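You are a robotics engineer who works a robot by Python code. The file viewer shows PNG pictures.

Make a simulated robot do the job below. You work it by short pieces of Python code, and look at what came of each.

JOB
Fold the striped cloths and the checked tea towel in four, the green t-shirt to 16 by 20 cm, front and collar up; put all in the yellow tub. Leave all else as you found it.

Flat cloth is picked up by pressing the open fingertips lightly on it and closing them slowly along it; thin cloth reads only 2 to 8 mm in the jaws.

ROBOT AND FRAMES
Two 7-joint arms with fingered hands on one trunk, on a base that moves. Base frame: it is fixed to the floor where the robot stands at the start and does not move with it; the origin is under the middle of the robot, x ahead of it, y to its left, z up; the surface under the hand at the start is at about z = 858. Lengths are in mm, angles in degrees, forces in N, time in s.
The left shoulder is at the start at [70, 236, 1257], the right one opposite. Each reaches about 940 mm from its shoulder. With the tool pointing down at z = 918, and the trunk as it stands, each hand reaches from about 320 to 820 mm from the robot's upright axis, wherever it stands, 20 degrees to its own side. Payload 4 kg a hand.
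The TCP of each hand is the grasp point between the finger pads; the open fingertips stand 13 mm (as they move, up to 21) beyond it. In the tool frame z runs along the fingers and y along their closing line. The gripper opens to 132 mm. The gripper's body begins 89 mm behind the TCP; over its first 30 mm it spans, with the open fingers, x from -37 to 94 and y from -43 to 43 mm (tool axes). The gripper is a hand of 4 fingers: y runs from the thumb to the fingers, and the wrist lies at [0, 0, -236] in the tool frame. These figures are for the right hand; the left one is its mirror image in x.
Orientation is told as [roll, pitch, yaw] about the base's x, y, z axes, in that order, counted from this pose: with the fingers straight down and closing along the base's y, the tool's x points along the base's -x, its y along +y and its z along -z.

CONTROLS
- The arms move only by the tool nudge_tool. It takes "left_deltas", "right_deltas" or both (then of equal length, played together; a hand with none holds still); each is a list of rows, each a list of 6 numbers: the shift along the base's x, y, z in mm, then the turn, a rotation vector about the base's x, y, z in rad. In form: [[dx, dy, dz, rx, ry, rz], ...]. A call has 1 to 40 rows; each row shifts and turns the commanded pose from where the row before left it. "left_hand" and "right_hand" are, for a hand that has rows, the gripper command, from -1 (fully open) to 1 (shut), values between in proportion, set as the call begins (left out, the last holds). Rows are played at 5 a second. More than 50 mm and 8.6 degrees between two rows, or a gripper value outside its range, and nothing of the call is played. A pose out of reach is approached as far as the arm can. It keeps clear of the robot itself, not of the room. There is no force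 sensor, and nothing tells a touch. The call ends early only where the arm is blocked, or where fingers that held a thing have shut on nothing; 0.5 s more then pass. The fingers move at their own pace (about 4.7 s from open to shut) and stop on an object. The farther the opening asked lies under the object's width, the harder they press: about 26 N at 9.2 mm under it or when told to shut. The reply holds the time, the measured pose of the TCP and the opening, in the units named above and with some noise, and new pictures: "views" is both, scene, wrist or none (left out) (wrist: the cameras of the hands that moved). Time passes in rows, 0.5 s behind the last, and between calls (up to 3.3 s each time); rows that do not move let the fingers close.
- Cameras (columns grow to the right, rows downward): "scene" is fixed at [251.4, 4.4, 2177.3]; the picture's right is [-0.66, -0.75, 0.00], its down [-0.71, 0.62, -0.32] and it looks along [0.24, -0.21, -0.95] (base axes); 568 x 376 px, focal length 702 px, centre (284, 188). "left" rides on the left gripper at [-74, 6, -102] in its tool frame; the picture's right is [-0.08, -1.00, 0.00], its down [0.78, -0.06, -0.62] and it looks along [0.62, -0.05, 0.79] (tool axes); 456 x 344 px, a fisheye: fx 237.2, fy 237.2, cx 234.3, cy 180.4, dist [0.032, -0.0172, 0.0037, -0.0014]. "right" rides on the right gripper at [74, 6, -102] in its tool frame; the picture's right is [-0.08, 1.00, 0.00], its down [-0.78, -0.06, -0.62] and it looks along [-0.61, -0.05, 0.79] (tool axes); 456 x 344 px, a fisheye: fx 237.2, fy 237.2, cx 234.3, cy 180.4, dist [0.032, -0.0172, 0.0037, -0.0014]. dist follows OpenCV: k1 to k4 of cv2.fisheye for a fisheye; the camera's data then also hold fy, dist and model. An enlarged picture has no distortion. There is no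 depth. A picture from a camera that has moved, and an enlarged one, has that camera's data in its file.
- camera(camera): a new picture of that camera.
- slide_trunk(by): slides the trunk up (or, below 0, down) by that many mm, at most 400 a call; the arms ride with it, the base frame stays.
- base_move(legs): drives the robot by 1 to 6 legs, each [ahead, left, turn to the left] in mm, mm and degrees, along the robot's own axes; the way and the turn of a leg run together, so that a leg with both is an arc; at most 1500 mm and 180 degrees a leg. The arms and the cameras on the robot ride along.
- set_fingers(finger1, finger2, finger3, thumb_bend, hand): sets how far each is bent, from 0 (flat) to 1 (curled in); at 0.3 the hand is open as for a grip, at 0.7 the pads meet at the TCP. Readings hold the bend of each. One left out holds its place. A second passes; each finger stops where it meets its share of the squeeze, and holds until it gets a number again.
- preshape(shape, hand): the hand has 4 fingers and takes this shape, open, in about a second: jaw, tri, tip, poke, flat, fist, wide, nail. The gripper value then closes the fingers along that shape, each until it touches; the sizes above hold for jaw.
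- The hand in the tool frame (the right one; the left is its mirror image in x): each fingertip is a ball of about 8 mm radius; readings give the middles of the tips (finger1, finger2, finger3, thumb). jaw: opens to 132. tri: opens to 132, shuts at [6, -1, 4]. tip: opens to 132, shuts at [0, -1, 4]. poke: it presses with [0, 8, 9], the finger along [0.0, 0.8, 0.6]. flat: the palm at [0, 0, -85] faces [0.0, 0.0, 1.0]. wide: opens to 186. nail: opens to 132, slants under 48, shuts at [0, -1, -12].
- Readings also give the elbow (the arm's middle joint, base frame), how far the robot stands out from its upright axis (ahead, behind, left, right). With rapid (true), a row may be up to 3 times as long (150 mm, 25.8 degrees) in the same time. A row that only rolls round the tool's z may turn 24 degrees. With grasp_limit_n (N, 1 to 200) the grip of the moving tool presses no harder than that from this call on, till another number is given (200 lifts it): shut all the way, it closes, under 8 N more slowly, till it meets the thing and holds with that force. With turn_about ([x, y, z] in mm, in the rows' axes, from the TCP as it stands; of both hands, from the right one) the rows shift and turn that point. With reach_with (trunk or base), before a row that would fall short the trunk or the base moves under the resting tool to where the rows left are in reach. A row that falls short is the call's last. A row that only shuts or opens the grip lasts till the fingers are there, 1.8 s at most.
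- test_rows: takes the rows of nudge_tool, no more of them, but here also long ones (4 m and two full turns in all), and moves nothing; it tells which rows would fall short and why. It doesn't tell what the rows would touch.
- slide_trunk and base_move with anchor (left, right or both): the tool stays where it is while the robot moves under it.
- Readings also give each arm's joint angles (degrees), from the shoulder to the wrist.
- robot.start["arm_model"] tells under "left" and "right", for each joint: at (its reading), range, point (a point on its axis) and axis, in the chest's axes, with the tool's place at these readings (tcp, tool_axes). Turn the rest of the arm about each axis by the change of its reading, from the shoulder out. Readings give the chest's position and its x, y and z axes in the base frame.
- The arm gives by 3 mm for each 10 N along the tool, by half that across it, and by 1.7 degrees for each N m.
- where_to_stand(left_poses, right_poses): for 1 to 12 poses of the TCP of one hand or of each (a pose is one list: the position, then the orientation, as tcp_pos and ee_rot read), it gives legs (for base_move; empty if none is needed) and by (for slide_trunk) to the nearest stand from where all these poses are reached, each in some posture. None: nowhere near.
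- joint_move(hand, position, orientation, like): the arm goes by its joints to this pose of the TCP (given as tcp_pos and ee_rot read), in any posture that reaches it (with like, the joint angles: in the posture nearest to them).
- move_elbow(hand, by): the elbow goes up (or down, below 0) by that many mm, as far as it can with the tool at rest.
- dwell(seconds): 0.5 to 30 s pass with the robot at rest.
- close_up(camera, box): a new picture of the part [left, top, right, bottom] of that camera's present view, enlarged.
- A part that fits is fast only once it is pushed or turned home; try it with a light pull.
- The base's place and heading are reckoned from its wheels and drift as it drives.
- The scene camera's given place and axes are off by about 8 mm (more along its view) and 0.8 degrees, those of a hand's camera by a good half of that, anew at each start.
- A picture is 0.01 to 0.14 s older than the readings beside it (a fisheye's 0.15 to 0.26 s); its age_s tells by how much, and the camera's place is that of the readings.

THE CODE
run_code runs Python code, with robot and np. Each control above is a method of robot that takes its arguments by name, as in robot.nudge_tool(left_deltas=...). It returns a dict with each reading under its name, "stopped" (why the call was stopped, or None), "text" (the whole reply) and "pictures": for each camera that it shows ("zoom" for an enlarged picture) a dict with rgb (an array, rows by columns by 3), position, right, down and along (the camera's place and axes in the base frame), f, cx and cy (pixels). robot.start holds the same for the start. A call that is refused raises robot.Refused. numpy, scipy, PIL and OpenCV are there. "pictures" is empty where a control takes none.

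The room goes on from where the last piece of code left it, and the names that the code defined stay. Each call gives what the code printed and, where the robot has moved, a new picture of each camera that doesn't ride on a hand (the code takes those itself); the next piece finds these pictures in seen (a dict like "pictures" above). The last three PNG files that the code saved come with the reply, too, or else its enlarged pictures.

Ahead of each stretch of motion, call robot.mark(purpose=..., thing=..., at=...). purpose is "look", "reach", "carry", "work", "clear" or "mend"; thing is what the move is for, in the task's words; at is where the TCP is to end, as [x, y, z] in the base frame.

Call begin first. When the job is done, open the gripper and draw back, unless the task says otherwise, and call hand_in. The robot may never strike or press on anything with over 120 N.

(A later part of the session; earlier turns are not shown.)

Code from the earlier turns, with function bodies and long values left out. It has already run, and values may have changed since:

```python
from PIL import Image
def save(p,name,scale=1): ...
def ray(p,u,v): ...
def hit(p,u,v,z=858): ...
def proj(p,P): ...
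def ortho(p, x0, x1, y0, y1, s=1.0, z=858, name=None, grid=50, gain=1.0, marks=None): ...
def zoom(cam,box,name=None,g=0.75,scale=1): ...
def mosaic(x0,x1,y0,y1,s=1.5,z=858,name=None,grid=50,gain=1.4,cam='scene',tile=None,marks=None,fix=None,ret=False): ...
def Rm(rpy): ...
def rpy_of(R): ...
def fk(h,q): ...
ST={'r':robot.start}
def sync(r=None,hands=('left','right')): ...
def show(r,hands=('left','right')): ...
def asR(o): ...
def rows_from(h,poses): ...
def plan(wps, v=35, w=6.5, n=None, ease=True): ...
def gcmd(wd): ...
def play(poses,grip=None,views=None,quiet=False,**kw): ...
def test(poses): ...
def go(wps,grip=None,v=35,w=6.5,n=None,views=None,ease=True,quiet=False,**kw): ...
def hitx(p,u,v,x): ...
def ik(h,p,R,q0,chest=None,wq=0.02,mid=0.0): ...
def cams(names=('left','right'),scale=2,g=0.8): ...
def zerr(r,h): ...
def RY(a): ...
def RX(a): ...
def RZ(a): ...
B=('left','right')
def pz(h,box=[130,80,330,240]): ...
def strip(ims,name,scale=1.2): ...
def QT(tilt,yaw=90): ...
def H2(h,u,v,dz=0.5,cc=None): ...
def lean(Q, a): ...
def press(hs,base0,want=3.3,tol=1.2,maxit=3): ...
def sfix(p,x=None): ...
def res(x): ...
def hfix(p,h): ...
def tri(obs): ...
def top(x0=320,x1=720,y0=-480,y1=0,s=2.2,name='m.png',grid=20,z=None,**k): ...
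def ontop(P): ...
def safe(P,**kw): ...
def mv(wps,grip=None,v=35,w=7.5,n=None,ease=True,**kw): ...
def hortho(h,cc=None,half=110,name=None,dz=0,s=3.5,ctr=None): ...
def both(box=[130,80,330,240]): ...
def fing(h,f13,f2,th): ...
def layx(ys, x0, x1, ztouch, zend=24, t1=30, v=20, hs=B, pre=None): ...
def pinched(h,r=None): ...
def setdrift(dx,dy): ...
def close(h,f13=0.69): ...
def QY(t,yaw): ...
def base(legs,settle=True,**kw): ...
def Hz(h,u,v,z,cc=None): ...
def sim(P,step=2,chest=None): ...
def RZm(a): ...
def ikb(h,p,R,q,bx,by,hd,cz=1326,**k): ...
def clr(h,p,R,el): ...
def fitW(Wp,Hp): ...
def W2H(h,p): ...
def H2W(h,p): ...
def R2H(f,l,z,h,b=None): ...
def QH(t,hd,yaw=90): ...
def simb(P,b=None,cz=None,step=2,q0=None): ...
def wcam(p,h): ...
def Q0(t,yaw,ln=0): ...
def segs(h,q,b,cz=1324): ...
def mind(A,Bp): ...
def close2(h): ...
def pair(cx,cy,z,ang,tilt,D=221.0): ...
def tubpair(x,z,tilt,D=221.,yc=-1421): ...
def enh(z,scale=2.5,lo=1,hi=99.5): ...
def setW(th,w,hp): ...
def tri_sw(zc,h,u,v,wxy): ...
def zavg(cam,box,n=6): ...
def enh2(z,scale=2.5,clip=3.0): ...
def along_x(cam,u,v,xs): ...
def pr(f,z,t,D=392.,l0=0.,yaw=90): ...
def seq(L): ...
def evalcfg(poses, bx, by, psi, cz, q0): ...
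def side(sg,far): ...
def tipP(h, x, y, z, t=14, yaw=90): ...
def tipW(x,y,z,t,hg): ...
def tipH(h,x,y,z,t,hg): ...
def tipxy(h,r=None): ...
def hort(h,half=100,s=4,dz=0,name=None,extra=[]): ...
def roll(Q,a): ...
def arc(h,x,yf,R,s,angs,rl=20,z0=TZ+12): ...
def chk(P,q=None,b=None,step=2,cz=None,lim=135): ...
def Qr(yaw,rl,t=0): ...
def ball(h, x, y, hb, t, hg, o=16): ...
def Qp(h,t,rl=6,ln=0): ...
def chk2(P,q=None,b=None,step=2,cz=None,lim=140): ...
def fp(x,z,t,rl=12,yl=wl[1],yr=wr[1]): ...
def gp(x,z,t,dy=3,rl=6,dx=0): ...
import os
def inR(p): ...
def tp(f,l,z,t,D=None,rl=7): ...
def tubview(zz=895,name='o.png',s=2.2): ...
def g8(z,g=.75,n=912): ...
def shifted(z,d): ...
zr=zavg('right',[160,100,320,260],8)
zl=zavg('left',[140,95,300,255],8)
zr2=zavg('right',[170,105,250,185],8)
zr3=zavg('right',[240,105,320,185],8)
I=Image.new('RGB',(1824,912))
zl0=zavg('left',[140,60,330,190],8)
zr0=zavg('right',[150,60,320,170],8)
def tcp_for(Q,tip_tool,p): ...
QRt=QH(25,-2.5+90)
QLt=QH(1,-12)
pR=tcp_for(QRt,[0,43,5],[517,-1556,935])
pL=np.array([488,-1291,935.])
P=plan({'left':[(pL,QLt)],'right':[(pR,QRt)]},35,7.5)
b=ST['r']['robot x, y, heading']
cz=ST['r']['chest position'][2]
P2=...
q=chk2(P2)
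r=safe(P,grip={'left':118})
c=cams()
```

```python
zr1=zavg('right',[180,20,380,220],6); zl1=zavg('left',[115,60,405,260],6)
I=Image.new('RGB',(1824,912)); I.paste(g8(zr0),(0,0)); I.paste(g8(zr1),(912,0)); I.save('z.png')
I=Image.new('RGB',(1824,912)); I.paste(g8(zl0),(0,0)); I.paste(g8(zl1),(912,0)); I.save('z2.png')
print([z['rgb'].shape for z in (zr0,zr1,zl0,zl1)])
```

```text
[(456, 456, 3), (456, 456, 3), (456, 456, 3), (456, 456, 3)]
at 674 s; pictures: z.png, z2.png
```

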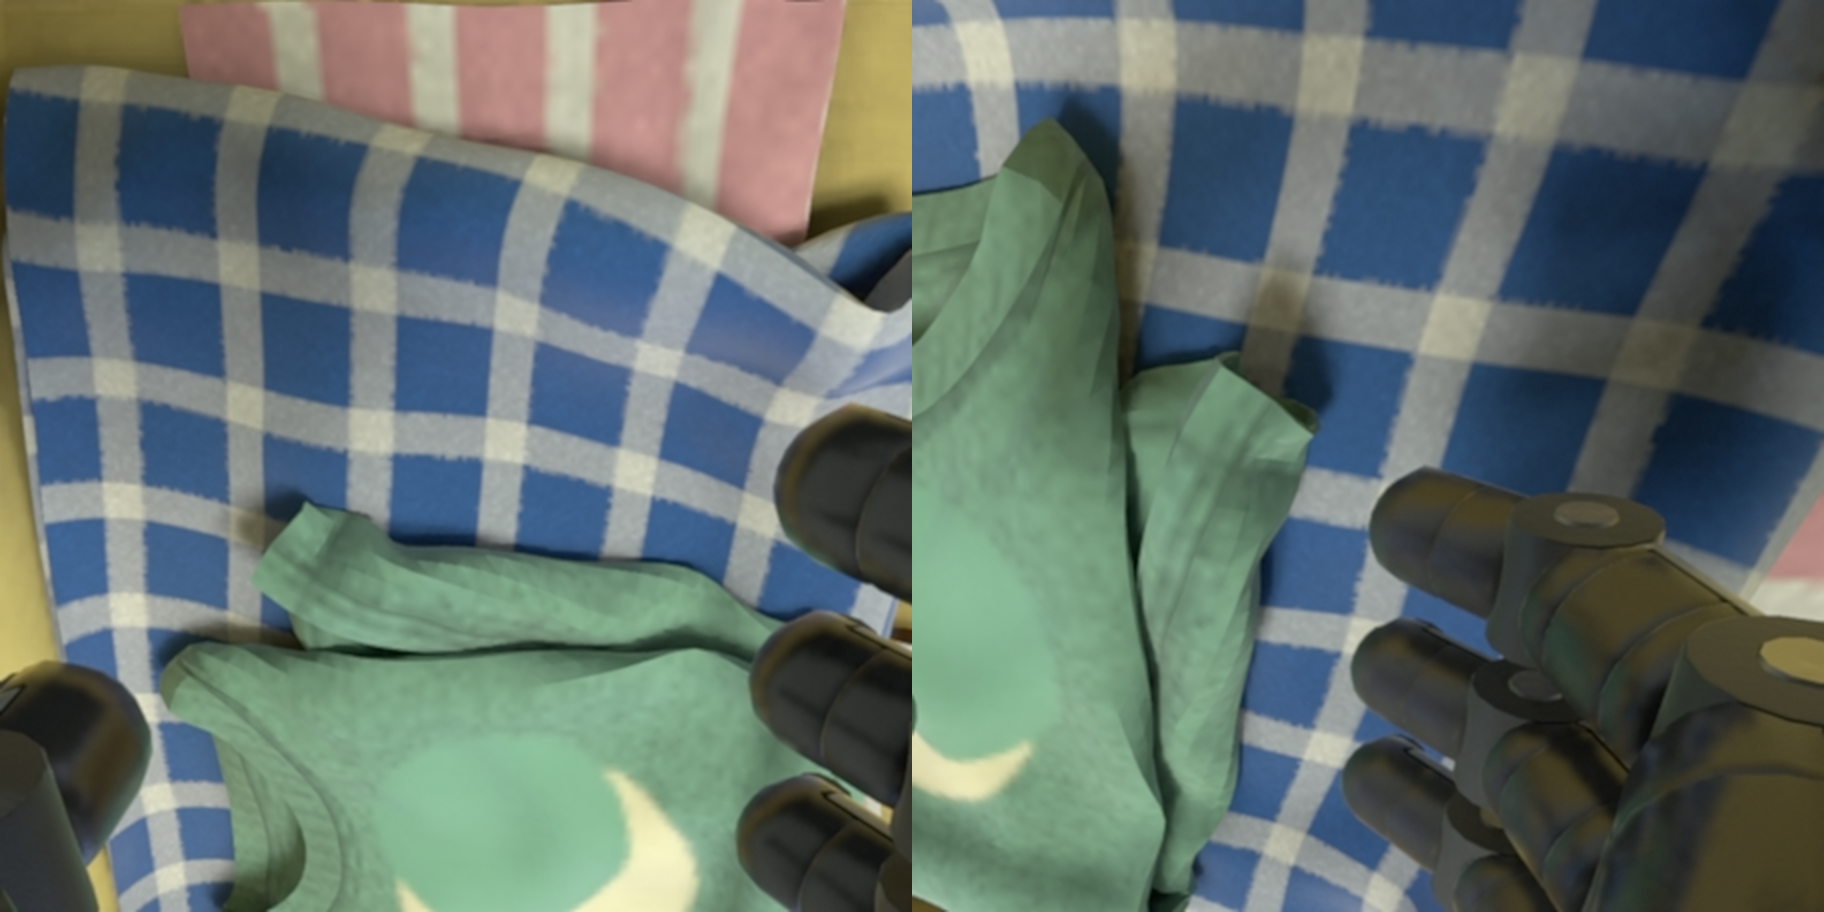

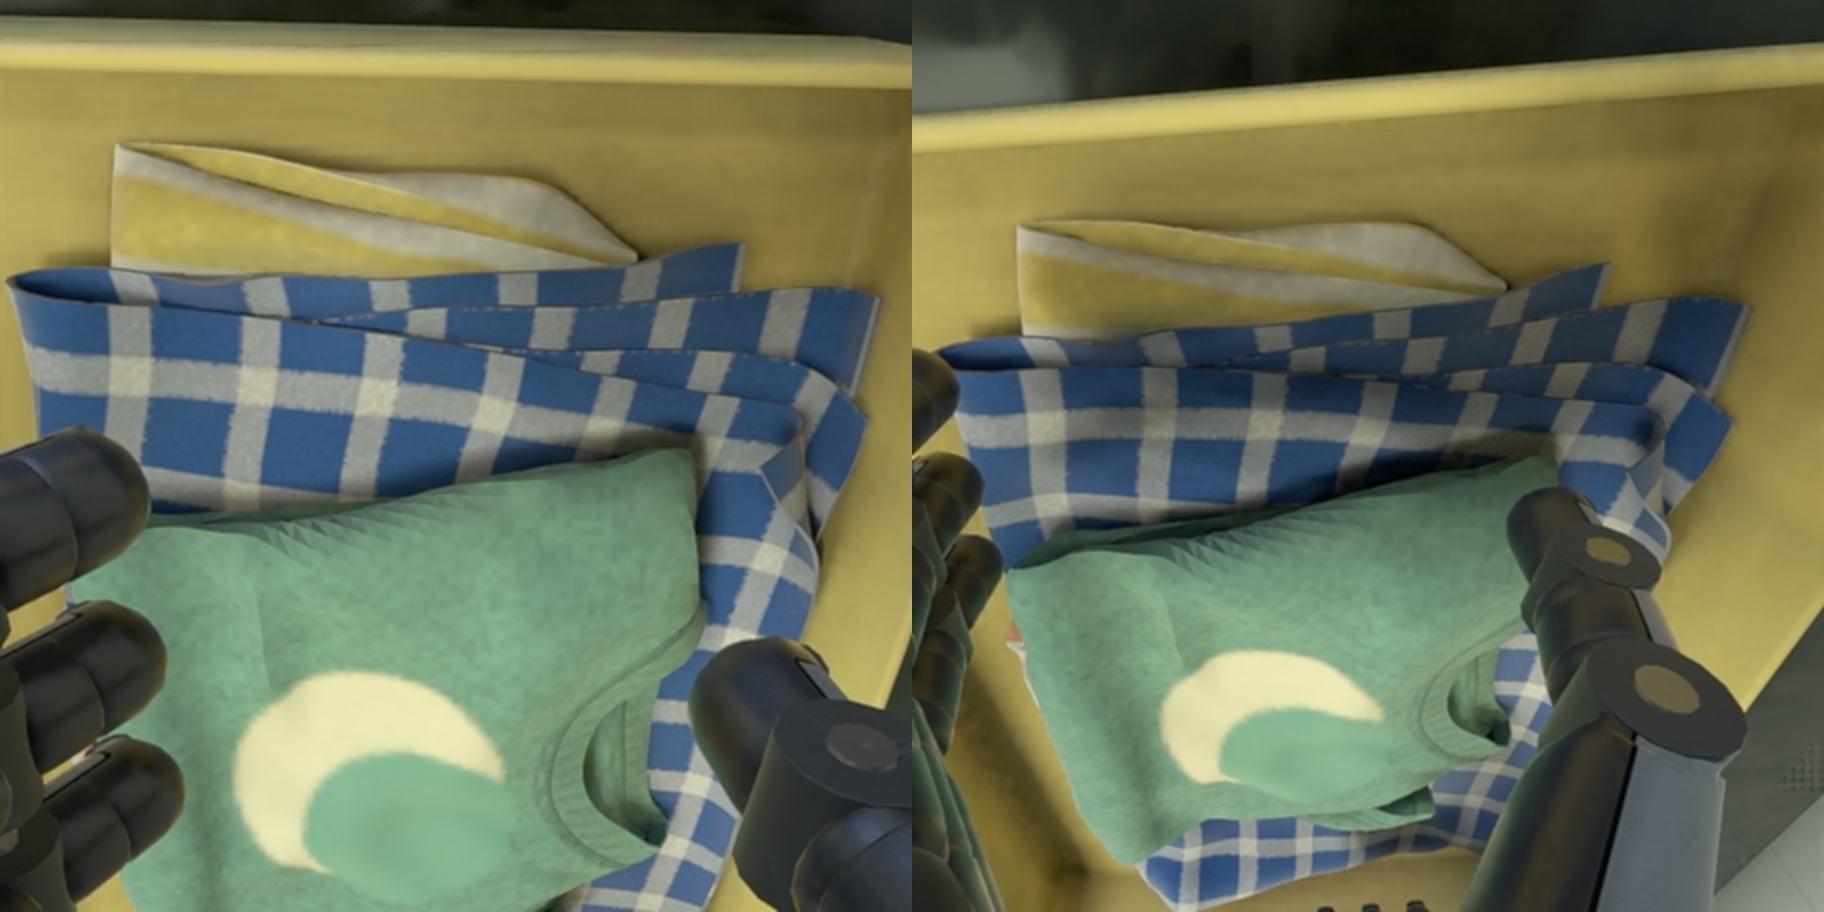

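```python
def T2(a,b,pa,pb): return tri([(a,pa[0]/2,pa[1]/2),(b,(pb[0]-912)/2,pb[1]/2)])
for n,pa,pb in [('1E',(128,609),(1148,55)),('1D',(123,498),(1333,68)),('1C',(114,377),(1538,95)),('2C',(245,404),(1453,328)),('2D',(247,525),(1277,305)),('4C',(505,440),(1362,635)),('5C',(635,470),(1328,750)),('6C',(760,515),(1287,845)),('hem1',(305,502),(1320,428)),('hem2',(251,575),(1222,362)),('top',(695,649),(1163,820)),('neck',(186,665),(1063,200)),('moon',(606,770),(1032,741))]:
    print('R',n,T2(zr0,zr1,pa,pb))
for n,pa,pb in [('a',(128,376),(1050,425)),('b',(257,385),(1157,422)),('c',(376,396),(1267,423)),('d',(493,414),(1372,430)),('e',(604,435),(1473,440)),('b2',(242,497),(1157,515)),('a2',(128,503),(1048,517)),('sh',(688,450),(1555,456)),('moon',(500,779),(1383,721)),('neck',(660,846),(1509,744))]:
    print('L',n,T2(zl0,zl1,pa,pb))
for p in [(1008,570),(1030,548),(1090,533),(1200,522),(1290,508),(1400,482),(1500,465)]: print(p,np.round(hit(zl1,(p[0]-912)/2,p[1]/2,886)))
for p in [(1318,430),(1295,520),(1262,600),(1243,700),(1232,810),(1197,870),(1188,905)]: print(p,np.round(hit(zr1,(p[0]-912)/2,p[1]/2,890)))
```

```text
R 1E (array([  602. , -1490.8,   866.4]), [2.4, 2.4])
R 1D (array([  596.1, -1523.3,   860.4]), [1.8, 1.8])
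R 1C (array([  588.2, -1557.9,   862.9]), [1.3, 1.3])
R 2C (array([  554.2, -1549.2,   865.5]), [1.7, 1.7])
R 2D (array([  560. , -1515.6,   867.6]), [2.5, 2.5])
R 4C (array([  486.9, -1536.4,   868.9]), [2.0, 2.0])
R 5C (array([  454.1, -1529.7,   875. ]), [1.2, 1.2])
R 6C (array([  423.4, -1520.1,   883.2]), [0.6, 0.6])
R hem1 (array([  539.4, -1527.6,   880.3]), [1.7, 1.7])
R hem2 (array([  554.7, -1512.2,   891.2]), [2.4, 2.4])
R top (array([  439.8, -1491. ,   900.3]), [1.4, 1.4])
R neck (array([  582.1, -1480.3,   884.8]), [3.5, 3.5])
R moon (array([  462.9, -1456.2,   904.9]), [1.4, 1.4])
L a (array([  420.4, -1295.3,   871.1]), [0.0, 0.0])
L b (array([  453.9, -1300.2,   869.8]), [0.7, 0.7])
L c (array([  487.2, -1307.9,   864.7]), [0.3, 0.3])
L d (array([  520.7, -1314.6,   866.9]), [0.6, 0.6])
L e (array([  553.1, -1322.2,   869.1]), [0.7, 0.7])
L b2 (array([  445.9, -1330.6,   876.3]), [0.4, 0.4])
L a2 (array([  411.2, -1327.9,   876.3]), [2.3, 2.3])
L sh (array([  574.1, -1322.8,   883.2]), [0.3, 0.3])
L moon (array([  516.8, -1424.4,   902.7]), [0.4, 0.4])
L neck (array([  579.1, -1481.7,   884.3]), [0.3, 0.3])
(1008, 570) [  393. -1339.   886.]
(1030, 548) [  404. -1331.   886.]
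(1090, 533) [  426. -1328.   886.]
(1200, 522) [  462. -1329.   886.]
(1290, 508) [  492. -1328.   886.]
(1400, 482) [  526. -1323.   886.]
(1500, 465) [  557. -1321.   886.]
(1318, 430) [  541. -1528.   890.]
(1295, 520) [  523. -1524.   890.]
(1262, 600) [  504. -1516.   890.]
(1243, 700) [  476. -1511.   890.]
(1232, 810) [  438. -1506.   890.]
(1197, 870) [  411. -1493.   890.]
(1188, 905) [  393. -1489.   890.]
at 674 s; pictures: none, as the robot has not moved
```

```python
QL2=QH(-2.3,-12)
tR=lambda x,y,z: tcp_for(QRt,[0,43,5],[x,y,z])
L0=np.array([489,-1296,890.]); L1=np.array([488,-1309,888.]); L2=np.array([488,-1316,888.])
print(np.round(L2+np.array([[-23,67,5],[0,67,5],[23,67,5],[0,-68,4]])@QL2.T))
P=plan({'left':[(L0+[0,1,8],QL2),(L0+[0,-3,-2],None),(L1,None),(L2,None)],'right':[(tR(511,-1552,896),QRt),(tR(510,-1542,886),None),(tR(510,-1520,885.5),None),(tR(510,-1496,886),None)]},10,7.5)
print(len(P['left'])); chk2(P)
robot.mark(purpose='work',thing='green t-shirt (tuck the hem half in)',at=[float(v) for v in tR(510,-1496,886)])
r=safe(P)
c=cams()
for h in B: print(h,tipxy(h), zerr(r,h))
```

```text
[[  427. -1280.   886.]
 [  422. -1302.   886.]
 [  418. -1325.   886.]
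 [  554. -1330.   881.]]
12
[(305, 230, 0.0), (299, 225, 0.0), (286, 213, 0.0), (260, 186, 0.0), (233, 161, 0.0), (219, 146, 0.0)]
t 676.8 stopped: None base [-17.0, -1266.4, -4.3] chest z 1331.1
  left [487.3, -1316.7, 888.5] [2.2, -0.2, 77.8] w 118.9 err [-0.7 -0.7  0.5] elb [  416. -1082.  1343.] q [  95.    2. -122.   83.  -60.   10.  -15.]
  right [510.9, -1459.5, 910.3] [-25.1, -0.2, 177.6] w 69.3 err [-0.7 -0.3  1.6] elb [  296. -1738.  1336.] q [  94.   42. -122.   95.  -41.   16. -126.]
left [[  426.  -1279.5   884.8]
 [  422.3 -1302.1   885.7]
 [  416.8 -1325.    885.7]
 [  554.  -1331.5   882.3]] 0.5
right [[  532.4 -1497.2   887.6]
 [  509.4 -1497.1   887.4]
 [  486.  -1495.4   886.5]
 [  512.5 -1418.4   925.8]] 1.5958758099666284
at 677 s; pictures: scene, c.png
```

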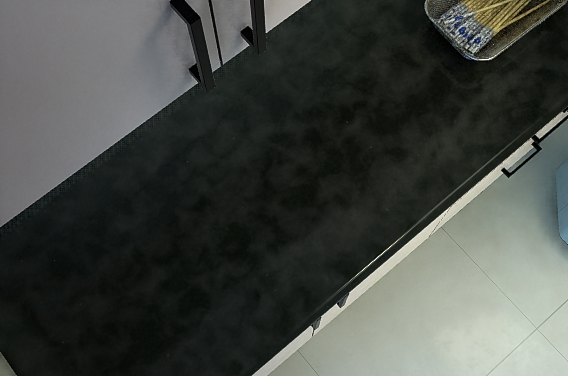

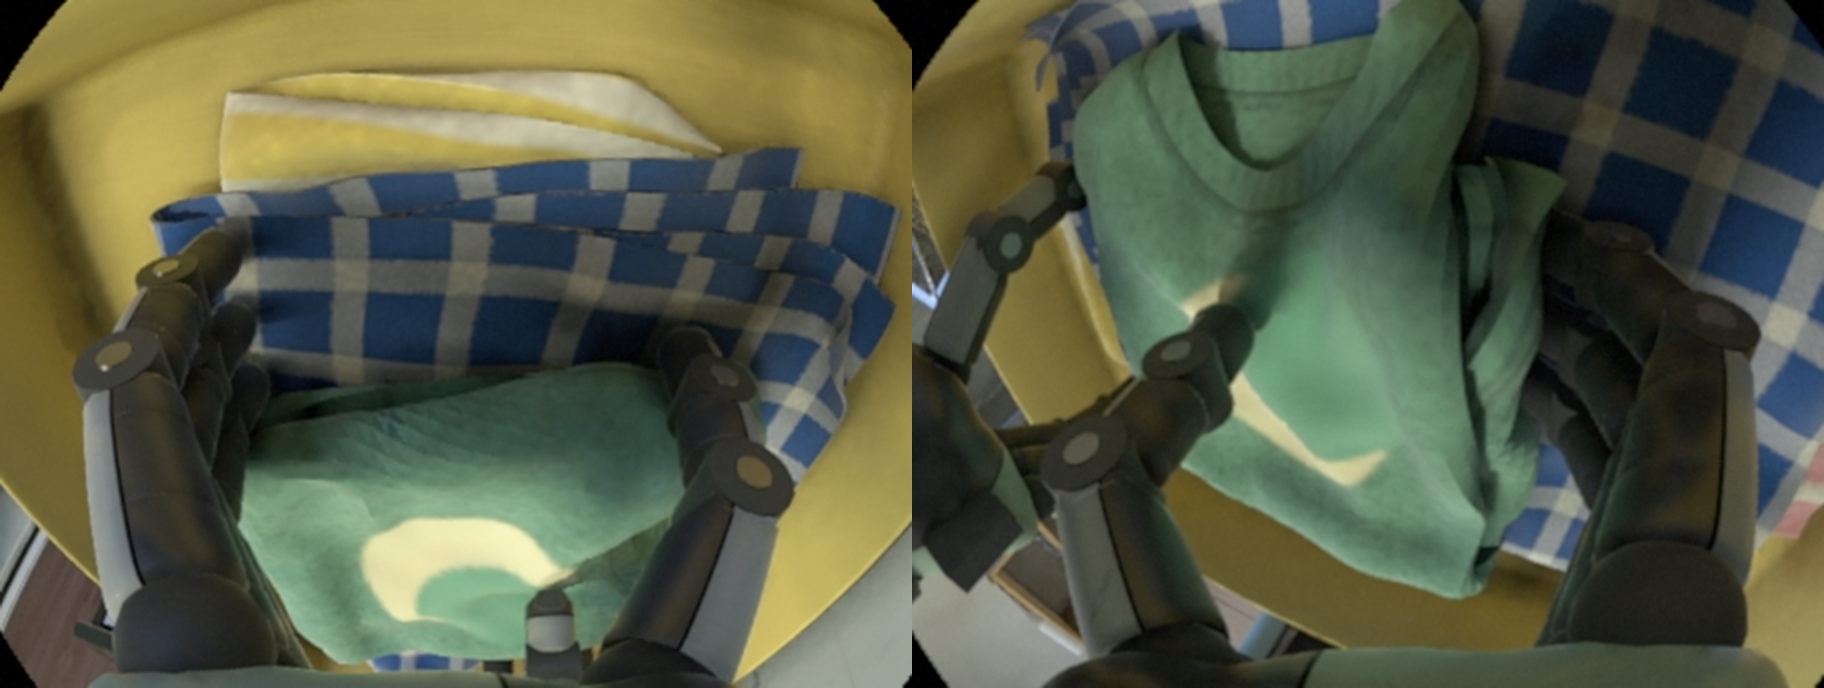

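```python
zr2=zavg('right',[190,30,400,240],6); zl2=zavg('left',[100,100,400,340],6)
I=Image.new('RGB',(1824,912)); I.paste(g8(zl2,.6),(0,0)); I.paste(g8(zr2,.6),(912,0)); I.save('z.png')
I=Image.new('RGB',(1700,760))
for i,h in enumerate(B):
    ortho(c[h],320,660,-1610,-1230,2.2,z=888+(4 if h=='right' else 0),name='t.png',grid=20,gain=1.5,marks=list(tipxy('left'))+list(tipxy('right'))); I.paste(Image.open('t.png'),(i*850,0))
I.save('o.png'); os.remove('t.png')
```

```text
at 677 s; pictures: z.png, o.png
```

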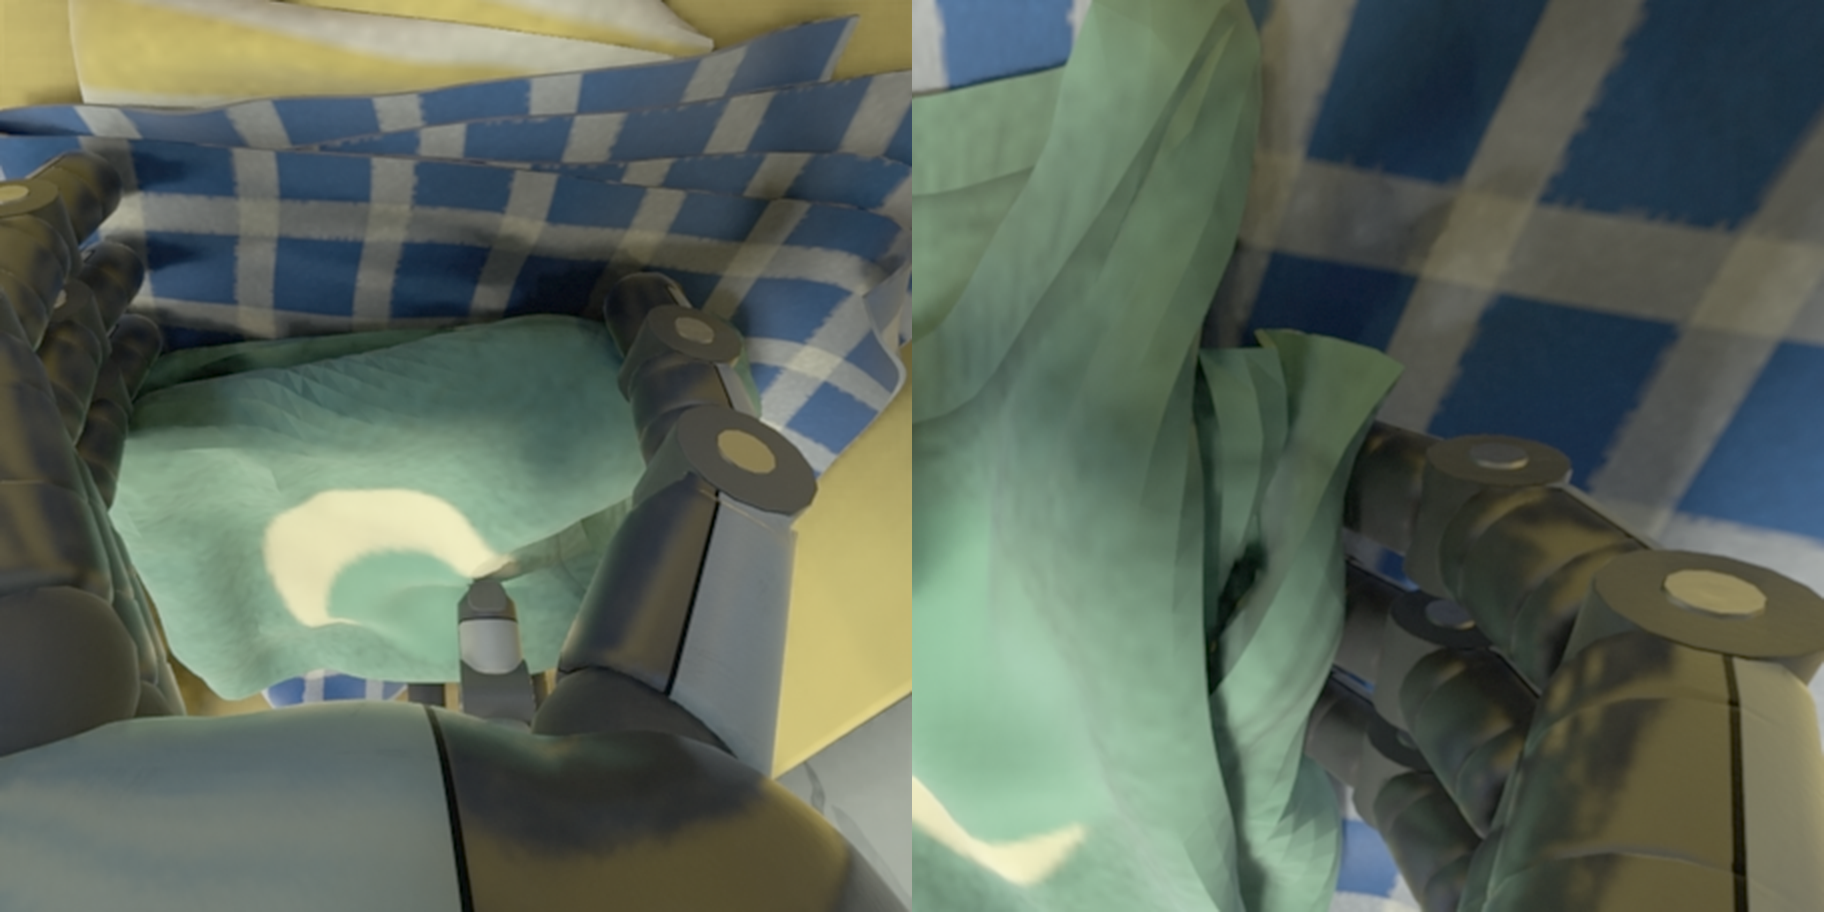

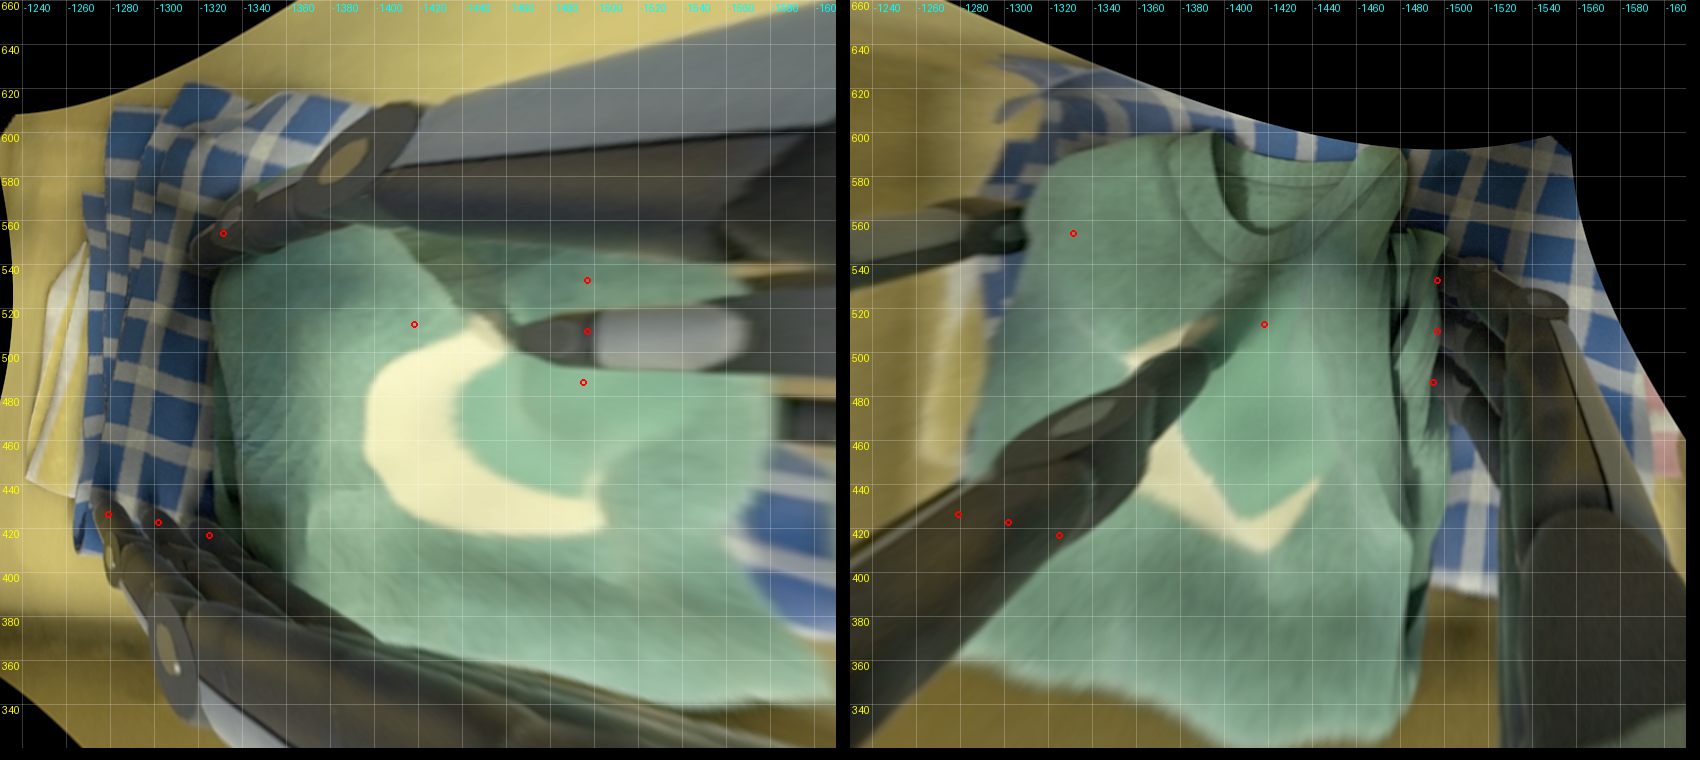

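```python
P=plan({'left':[(L2+[0,-3,0],None)],'right':[(tR(510,-1487,885),None)]},5,7.5,n=2)
chk2(P); safe(P,quiet=True)
robot.mark(purpose='clear',thing='green t-shirt',at=[float(v) for v in tR(510,-1535,915)])
P=plan({'left':[(L2+[0,12,2],None),(L2+[0,22,28],None)],'right':[(tR(510,-1512,889),None),(tR(510,-1535,915),None)]},12,7.5)
r=safe(P)
c=cams()
def ov(z=888):
    I=Image.new('RGB',(1700,760))
    for i,h in enumerate(B):
        ortho(c[h],320,660,-1610,-1230,2.2,z=z+(4 if h=='right' else 0),name='t.png',grid=20,gain=1.5); I.paste(Image.open('t.png'),(i*850,0))
    I.save('o.png'); os.remove('t.png')
ov()
```

```text
[(207, 134, 0.0)]
t 680.3 stopped: None base [-17.0, -1266.4, -4.3] chest z 1331.7
  left [487.6, -1294.4, 916.4] [2.1, -0.2, 77.8] w 118.9 err [-0.4 -0.4  0.4] elb [  417. -1057.  1368.] q [  99.    6. -122.   89.  -60.   11.  -14.]
  right [510.5, -1498.7, 938.5] [-25.2, -0.2, 177.6] w 69.9 err [-1.1 -0.5  0.8] elb [  274. -1760.  1352.] q [  98.   46. -122.   96.  -44.   20. -130.]
at 680 s; pictures: scene, c.png, o.png
```

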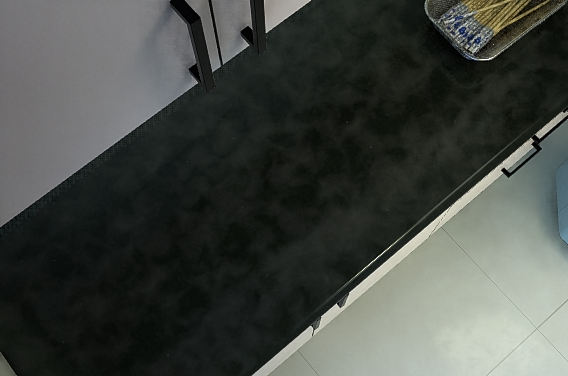

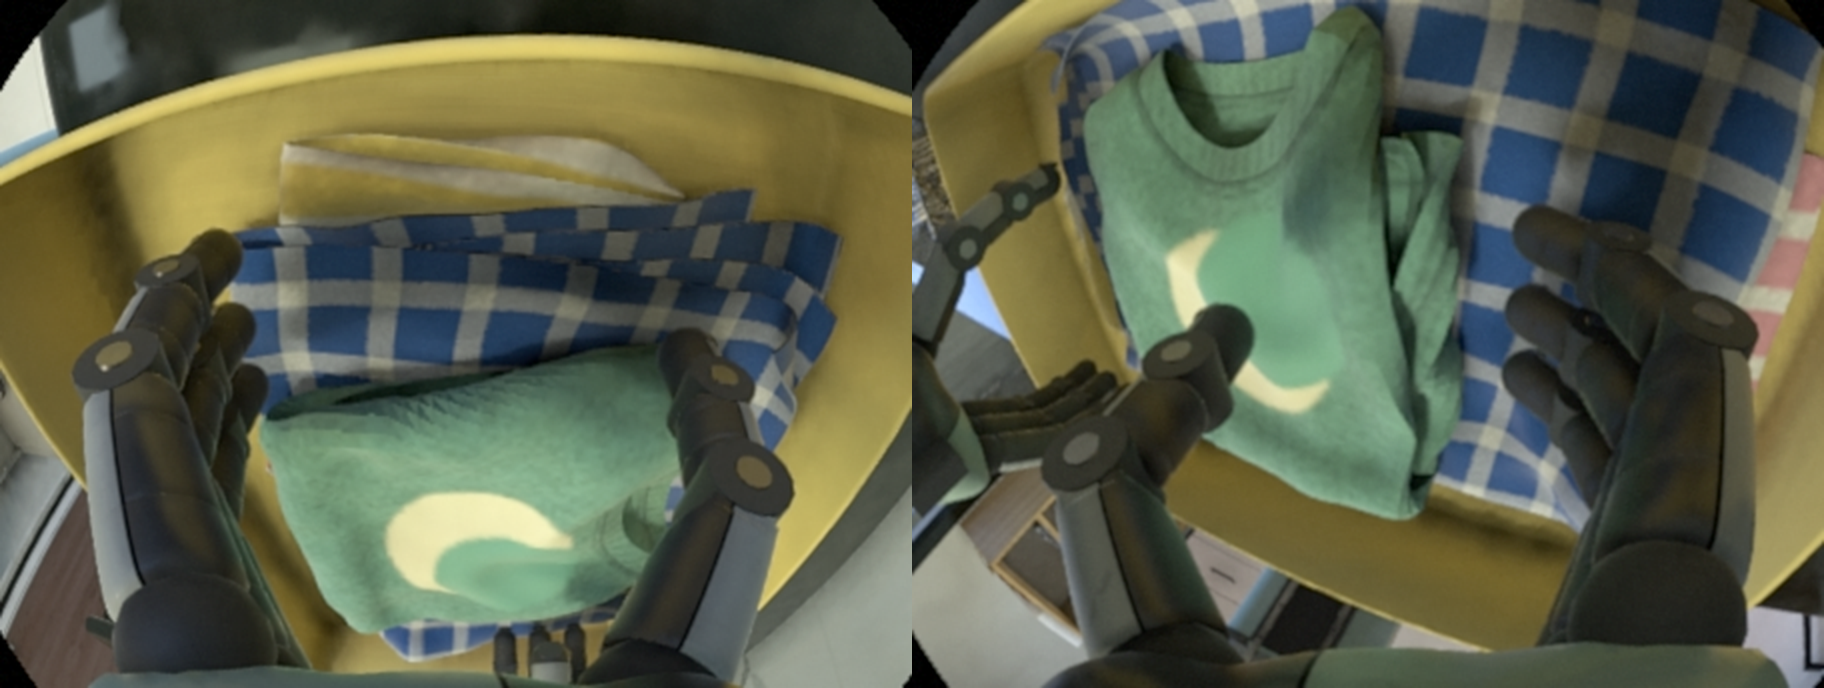

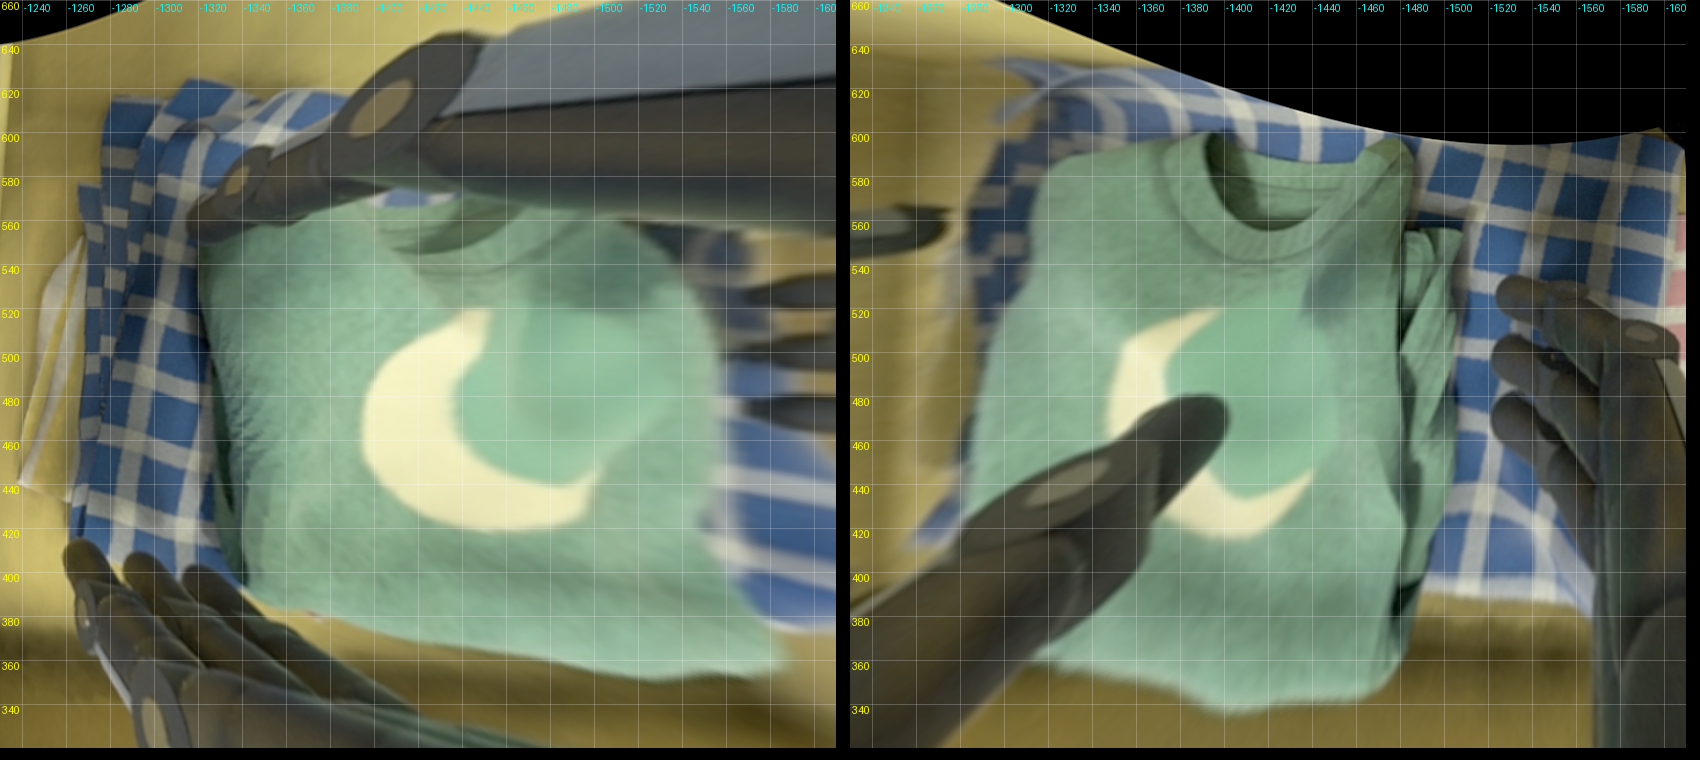

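```python
zr3=zavg('right',[60,0,330,270],6); zl3=zavg('left',[110,90,360,340],6)
I=Image.new('RGB',(1824,912)); I.paste(g8(zl3,.7),(0,0)); I.paste(g8(zr3,.7),(912,0)); I.save('z.png')
zr4=zavg('right',[190,40,330,180],6); zr5=zavg('right',[190,140,330,280],6)
I=Image.new('RGB',(1824,912)); I.paste(g8(zr4,.6),(0,0)); I.paste(g8(zr5,.6),(912,0)); I.save('z2.png')
```

```text
at 680 s; pictures: z.png, z2.png
```

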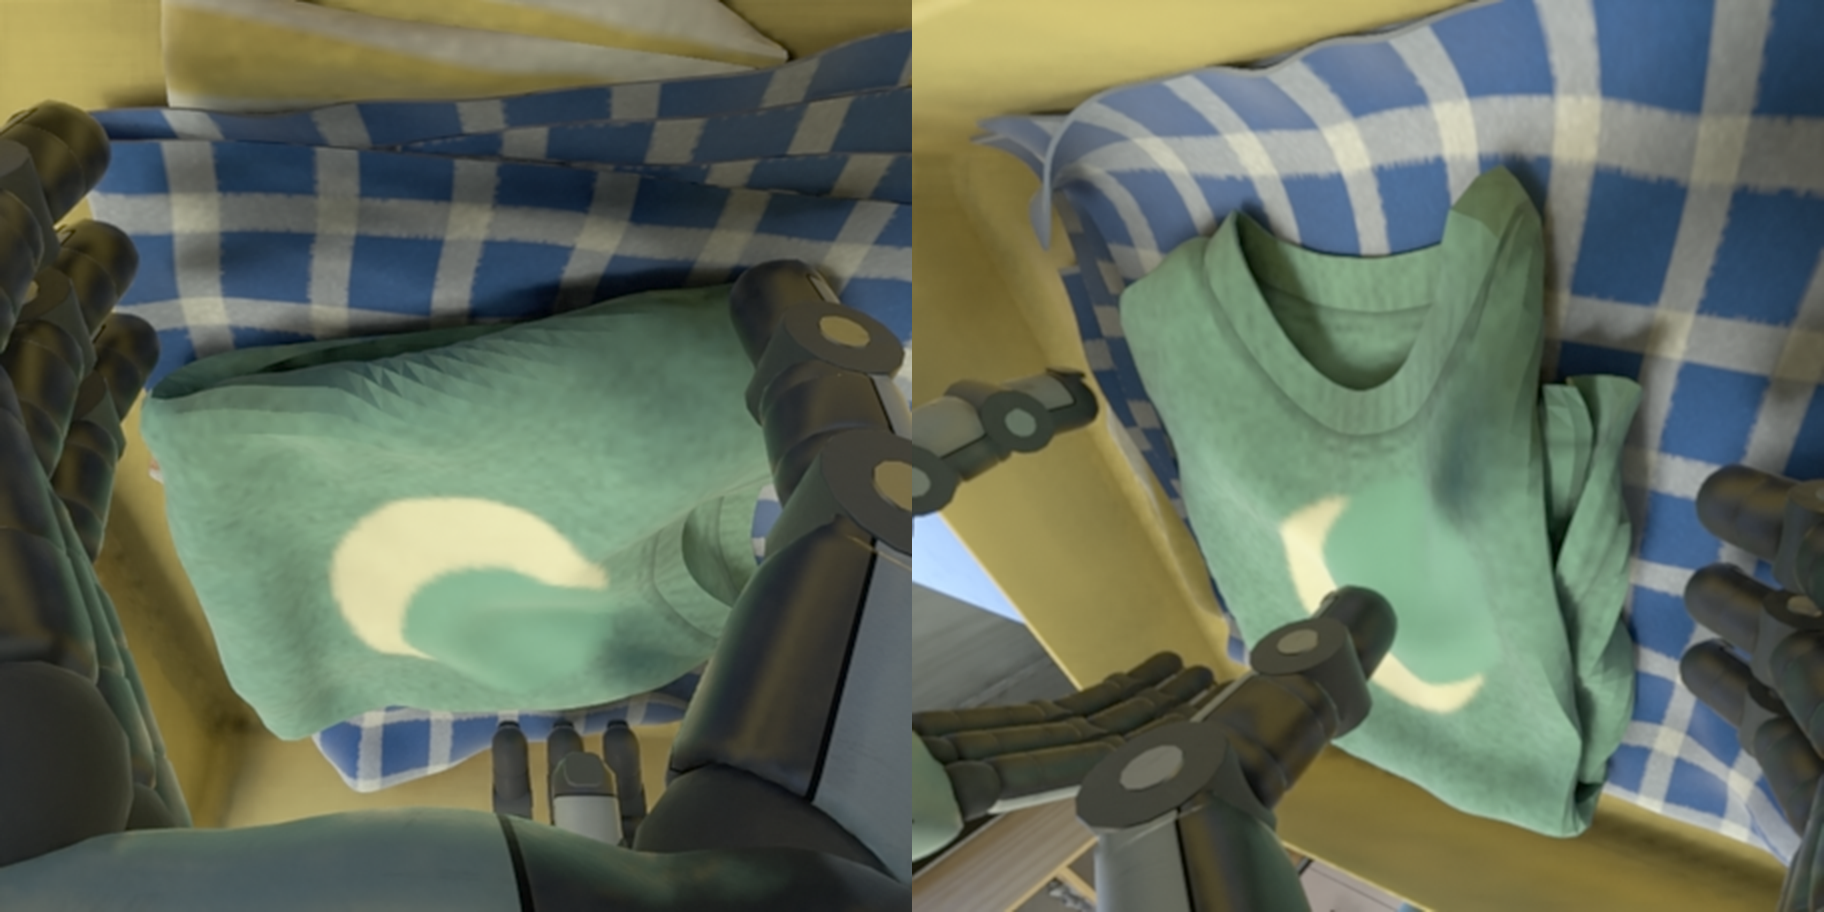

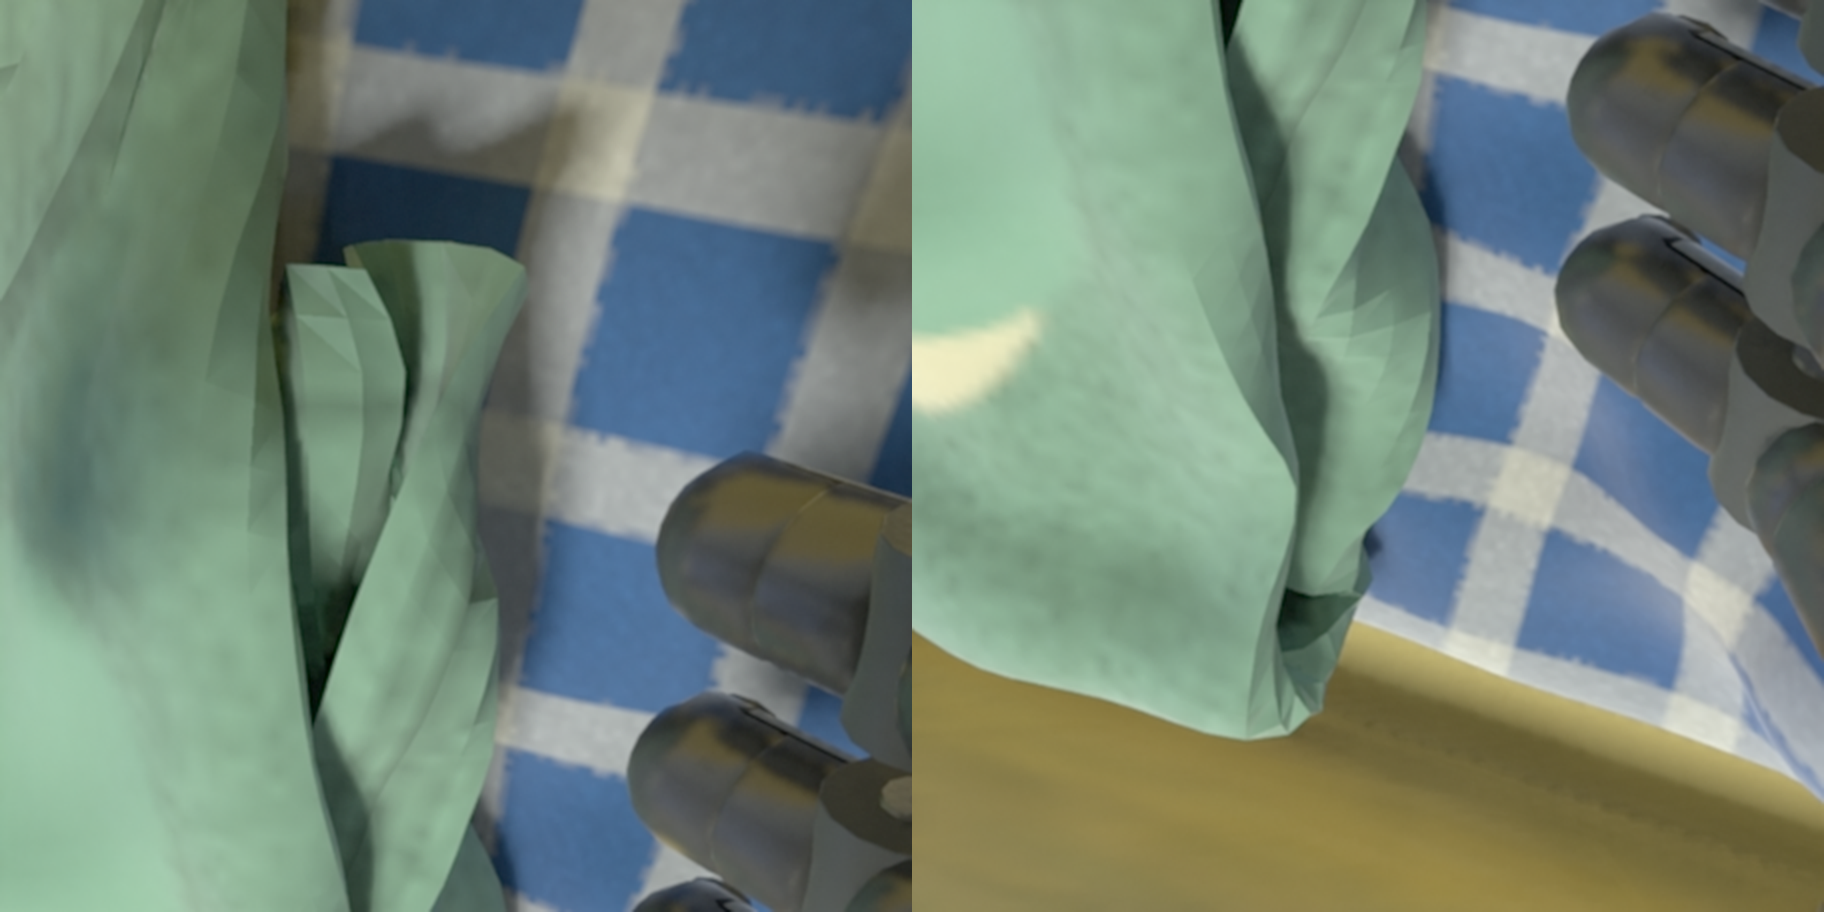

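```python
for n,pa,pb in [('moon far',(607,580),(1345,497)),('moon near',(425,655),(1482,677)),('waist R',(290,738),(1570,835)),('collar V',(683,545),(1362,390))]:
    print(n,T2(zl3,zr3,pa,pb))
def miss(z,u,v,X):
    d=ray(z,u/2,v/2); o=np.array(z['position']); X=np.array(X); return np.round(o+d*((X-o)@d)-X,1)
tr=tipxy('right'); tl=tipxy('left')
print([miss(zl3,u,v,X) for (u,v),X in zip([(618,733),(563,733),(508,733),(583,768)],tr)])
print(miss(zr3,1075-912,397,tl[3]))
print('left edge')
for p in [(143,410),(160,385),(200,358),(300,342),(400,332),(500,325),(580,305),(660,288),(730,284)]: print(p,np.round(hit(zl3,p[0]/2,p[1]/2,880)),np.round(hit(zl3,p[0]/2,p[1]/2,890)))
print('right edge')
for p in [(1505,168),(1542,220),(1541,385),(1640,385),(1622,490),(1632,560),(1634,680),(1622,735),(1604,780),(1585,830)]: print(p,np.round(hit(zr3,(p[0]-912)/2,p[1]/2,884)),np.round(hit(zr3,(p[0]-912)/2,p[1]/2,896)))
```

```text
moon far (array([  521.8, -1414. ,   906.4]), [4.0, 4.0])
moon near (array([  457.4, -1452.8,   908.6]), [2.6, 2.6])
waist R (array([  399.5, -1488.7,   922.3]), [0.5, 0.5])
collar V (array([  549.7, -1421.7,   891.5]), [5.0, 5.0])
[array([-9.5,  2. , -7.4]), array([-8.3,  3.3, -9.1]), array([-7.7,  3.4, -7.9]), array([ -6.4,   3.1, -10.1])]
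[5.9 2.3 3.7]
left edge
(143, 410) [  381. -1355.   880.] [  390. -1346.   890.]
(160, 385) [  391. -1346.   880.] [  399. -1337.   890.]
(200, 358) [  407. -1336.   880.] [  414. -1328.   890.]
(300, 342) [  438. -1334.   880.] [  442. -1325.   890.]
(400, 332) [  466. -1333.   880.] [  469. -1325.   890.]
(500, 325) [  493. -1333.   880.] [  494. -1325.   890.]
(580, 305) [  515. -1329.   880.] [  514. -1321.   890.]
(660, 288) [  535. -1326.   880.] [  532. -1318.   890.]
(730, 284) [  552. -1326.   880.] [  548. -1319.   890.]
right edge
(1505, 168) [  598. -1475.   884.] [  597. -1481.   896.]
(1542, 220) [  588. -1483.   884.] [  587. -1489.   896.]
(1541, 385) [  553. -1478.   884.] [  555. -1484.   896.]
(1640, 385) [  552. -1506.   884.] [  554. -1510.   896.]
(1622, 490) [  524. -1501.   884.] [  529. -1505.   896.]
(1632, 560) [  502. -1503.   884.] [  508. -1507.   896.]
(1634, 680) [  452. -1503.   884.] [  463. -1507.   896.]
(1622, 735) [  421. -1498.   884.] [  435. -1502.   896.]
(1604, 780) [  389. -1488.   884.] [  405. -1494.   896.]
(1585, 830) [  344. -1476.   884.] [  364. -1482.   896.]
at 680 s; pictures: none, as the robot has not moved
```

```python
QR3=QH(8,-2.5+90); QL3=QH(-2.3,-15)
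pR3=np.array([568,-1474,924.]); L3=np.array([490,-1296,892.])
print(np.round(L3+np.array([[-23,67,5],[0,67,5],[23,67,5],[0,-68,4]])@QL3.T))
P=plan({'left':[(L3,QL3)],'right':[(pR3,QR3)]},25,6)
print(len(P['left'])); q=chk2(P)
Pn=plan({'left':[(L3,QL3),(L3,None),(L3+[0,-28,-3],None)],'right':[(pR3,QR3),(pR3+[0,0,-35],None),(pR3+[0,-22,-15],None)]},25,6); chk2(Pn)
robot.mark(purpose='reach',thing='green t-shirt (right shoulder)',at=[568,-1474,889])
r=safe(P)
c=cams()
zr6=zavg('right',[110,50,370,310],6)
I=Image.new('RGB',(1824,912)); I.paste(g8(zr3,.7),(0,0)); I.paste(g8(zr6,.7),(912,0)); I.save('z.png')
for h in B: print(h,tipxy(h))
```

```text
[[  431. -1256.   890.]
 [  425. -1279.   890.]
 [  419. -1301.   890.]
 [  555. -1314.   885.]]
5
[(254, 201, 0.0), (219, 197, 0.0), (212, 196, 0.0)]
[(245, 199, 0.0), (213, 195, 0.0), (209, 191, 0.0), (207, 189, 0.0)]
t 681.9 stopped: None base [-17.1, -1266.4, -4.3] chest z 1331.8
  left [488.8, -1296.8, 893.5] [2.3, 0.2, 75.0] w 118.9 err [-1.2 -0.8  1.5] elb [  418. -1064.  1353.] q [  96.    4. -123.   86.  -58.   10.  -18.]
  right [566.6, -1473.4, 925.2] [-8.2, -0.2, 177.5] w 69.9 err [-1.4  0.6  1.2] elb [  346. -1659.  1368.] q [ 100.   26. -125.   82.  -53.   17. -123.]
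left [[  429.4 -1256.7   889.7]
 [  424.5 -1279.1   890.8]
 [  418.  -1301.6   891. ]
 [  554.7 -1314.9   887.2]]
right [[  588.5 -1516.2   912.1]
 [  564.9 -1516.    914.2]
 [  541.5 -1513.8   913.6]
 [  568.3 -1429.6   928.1]]
at 682 s; pictures: scene, c.png, z.png
```

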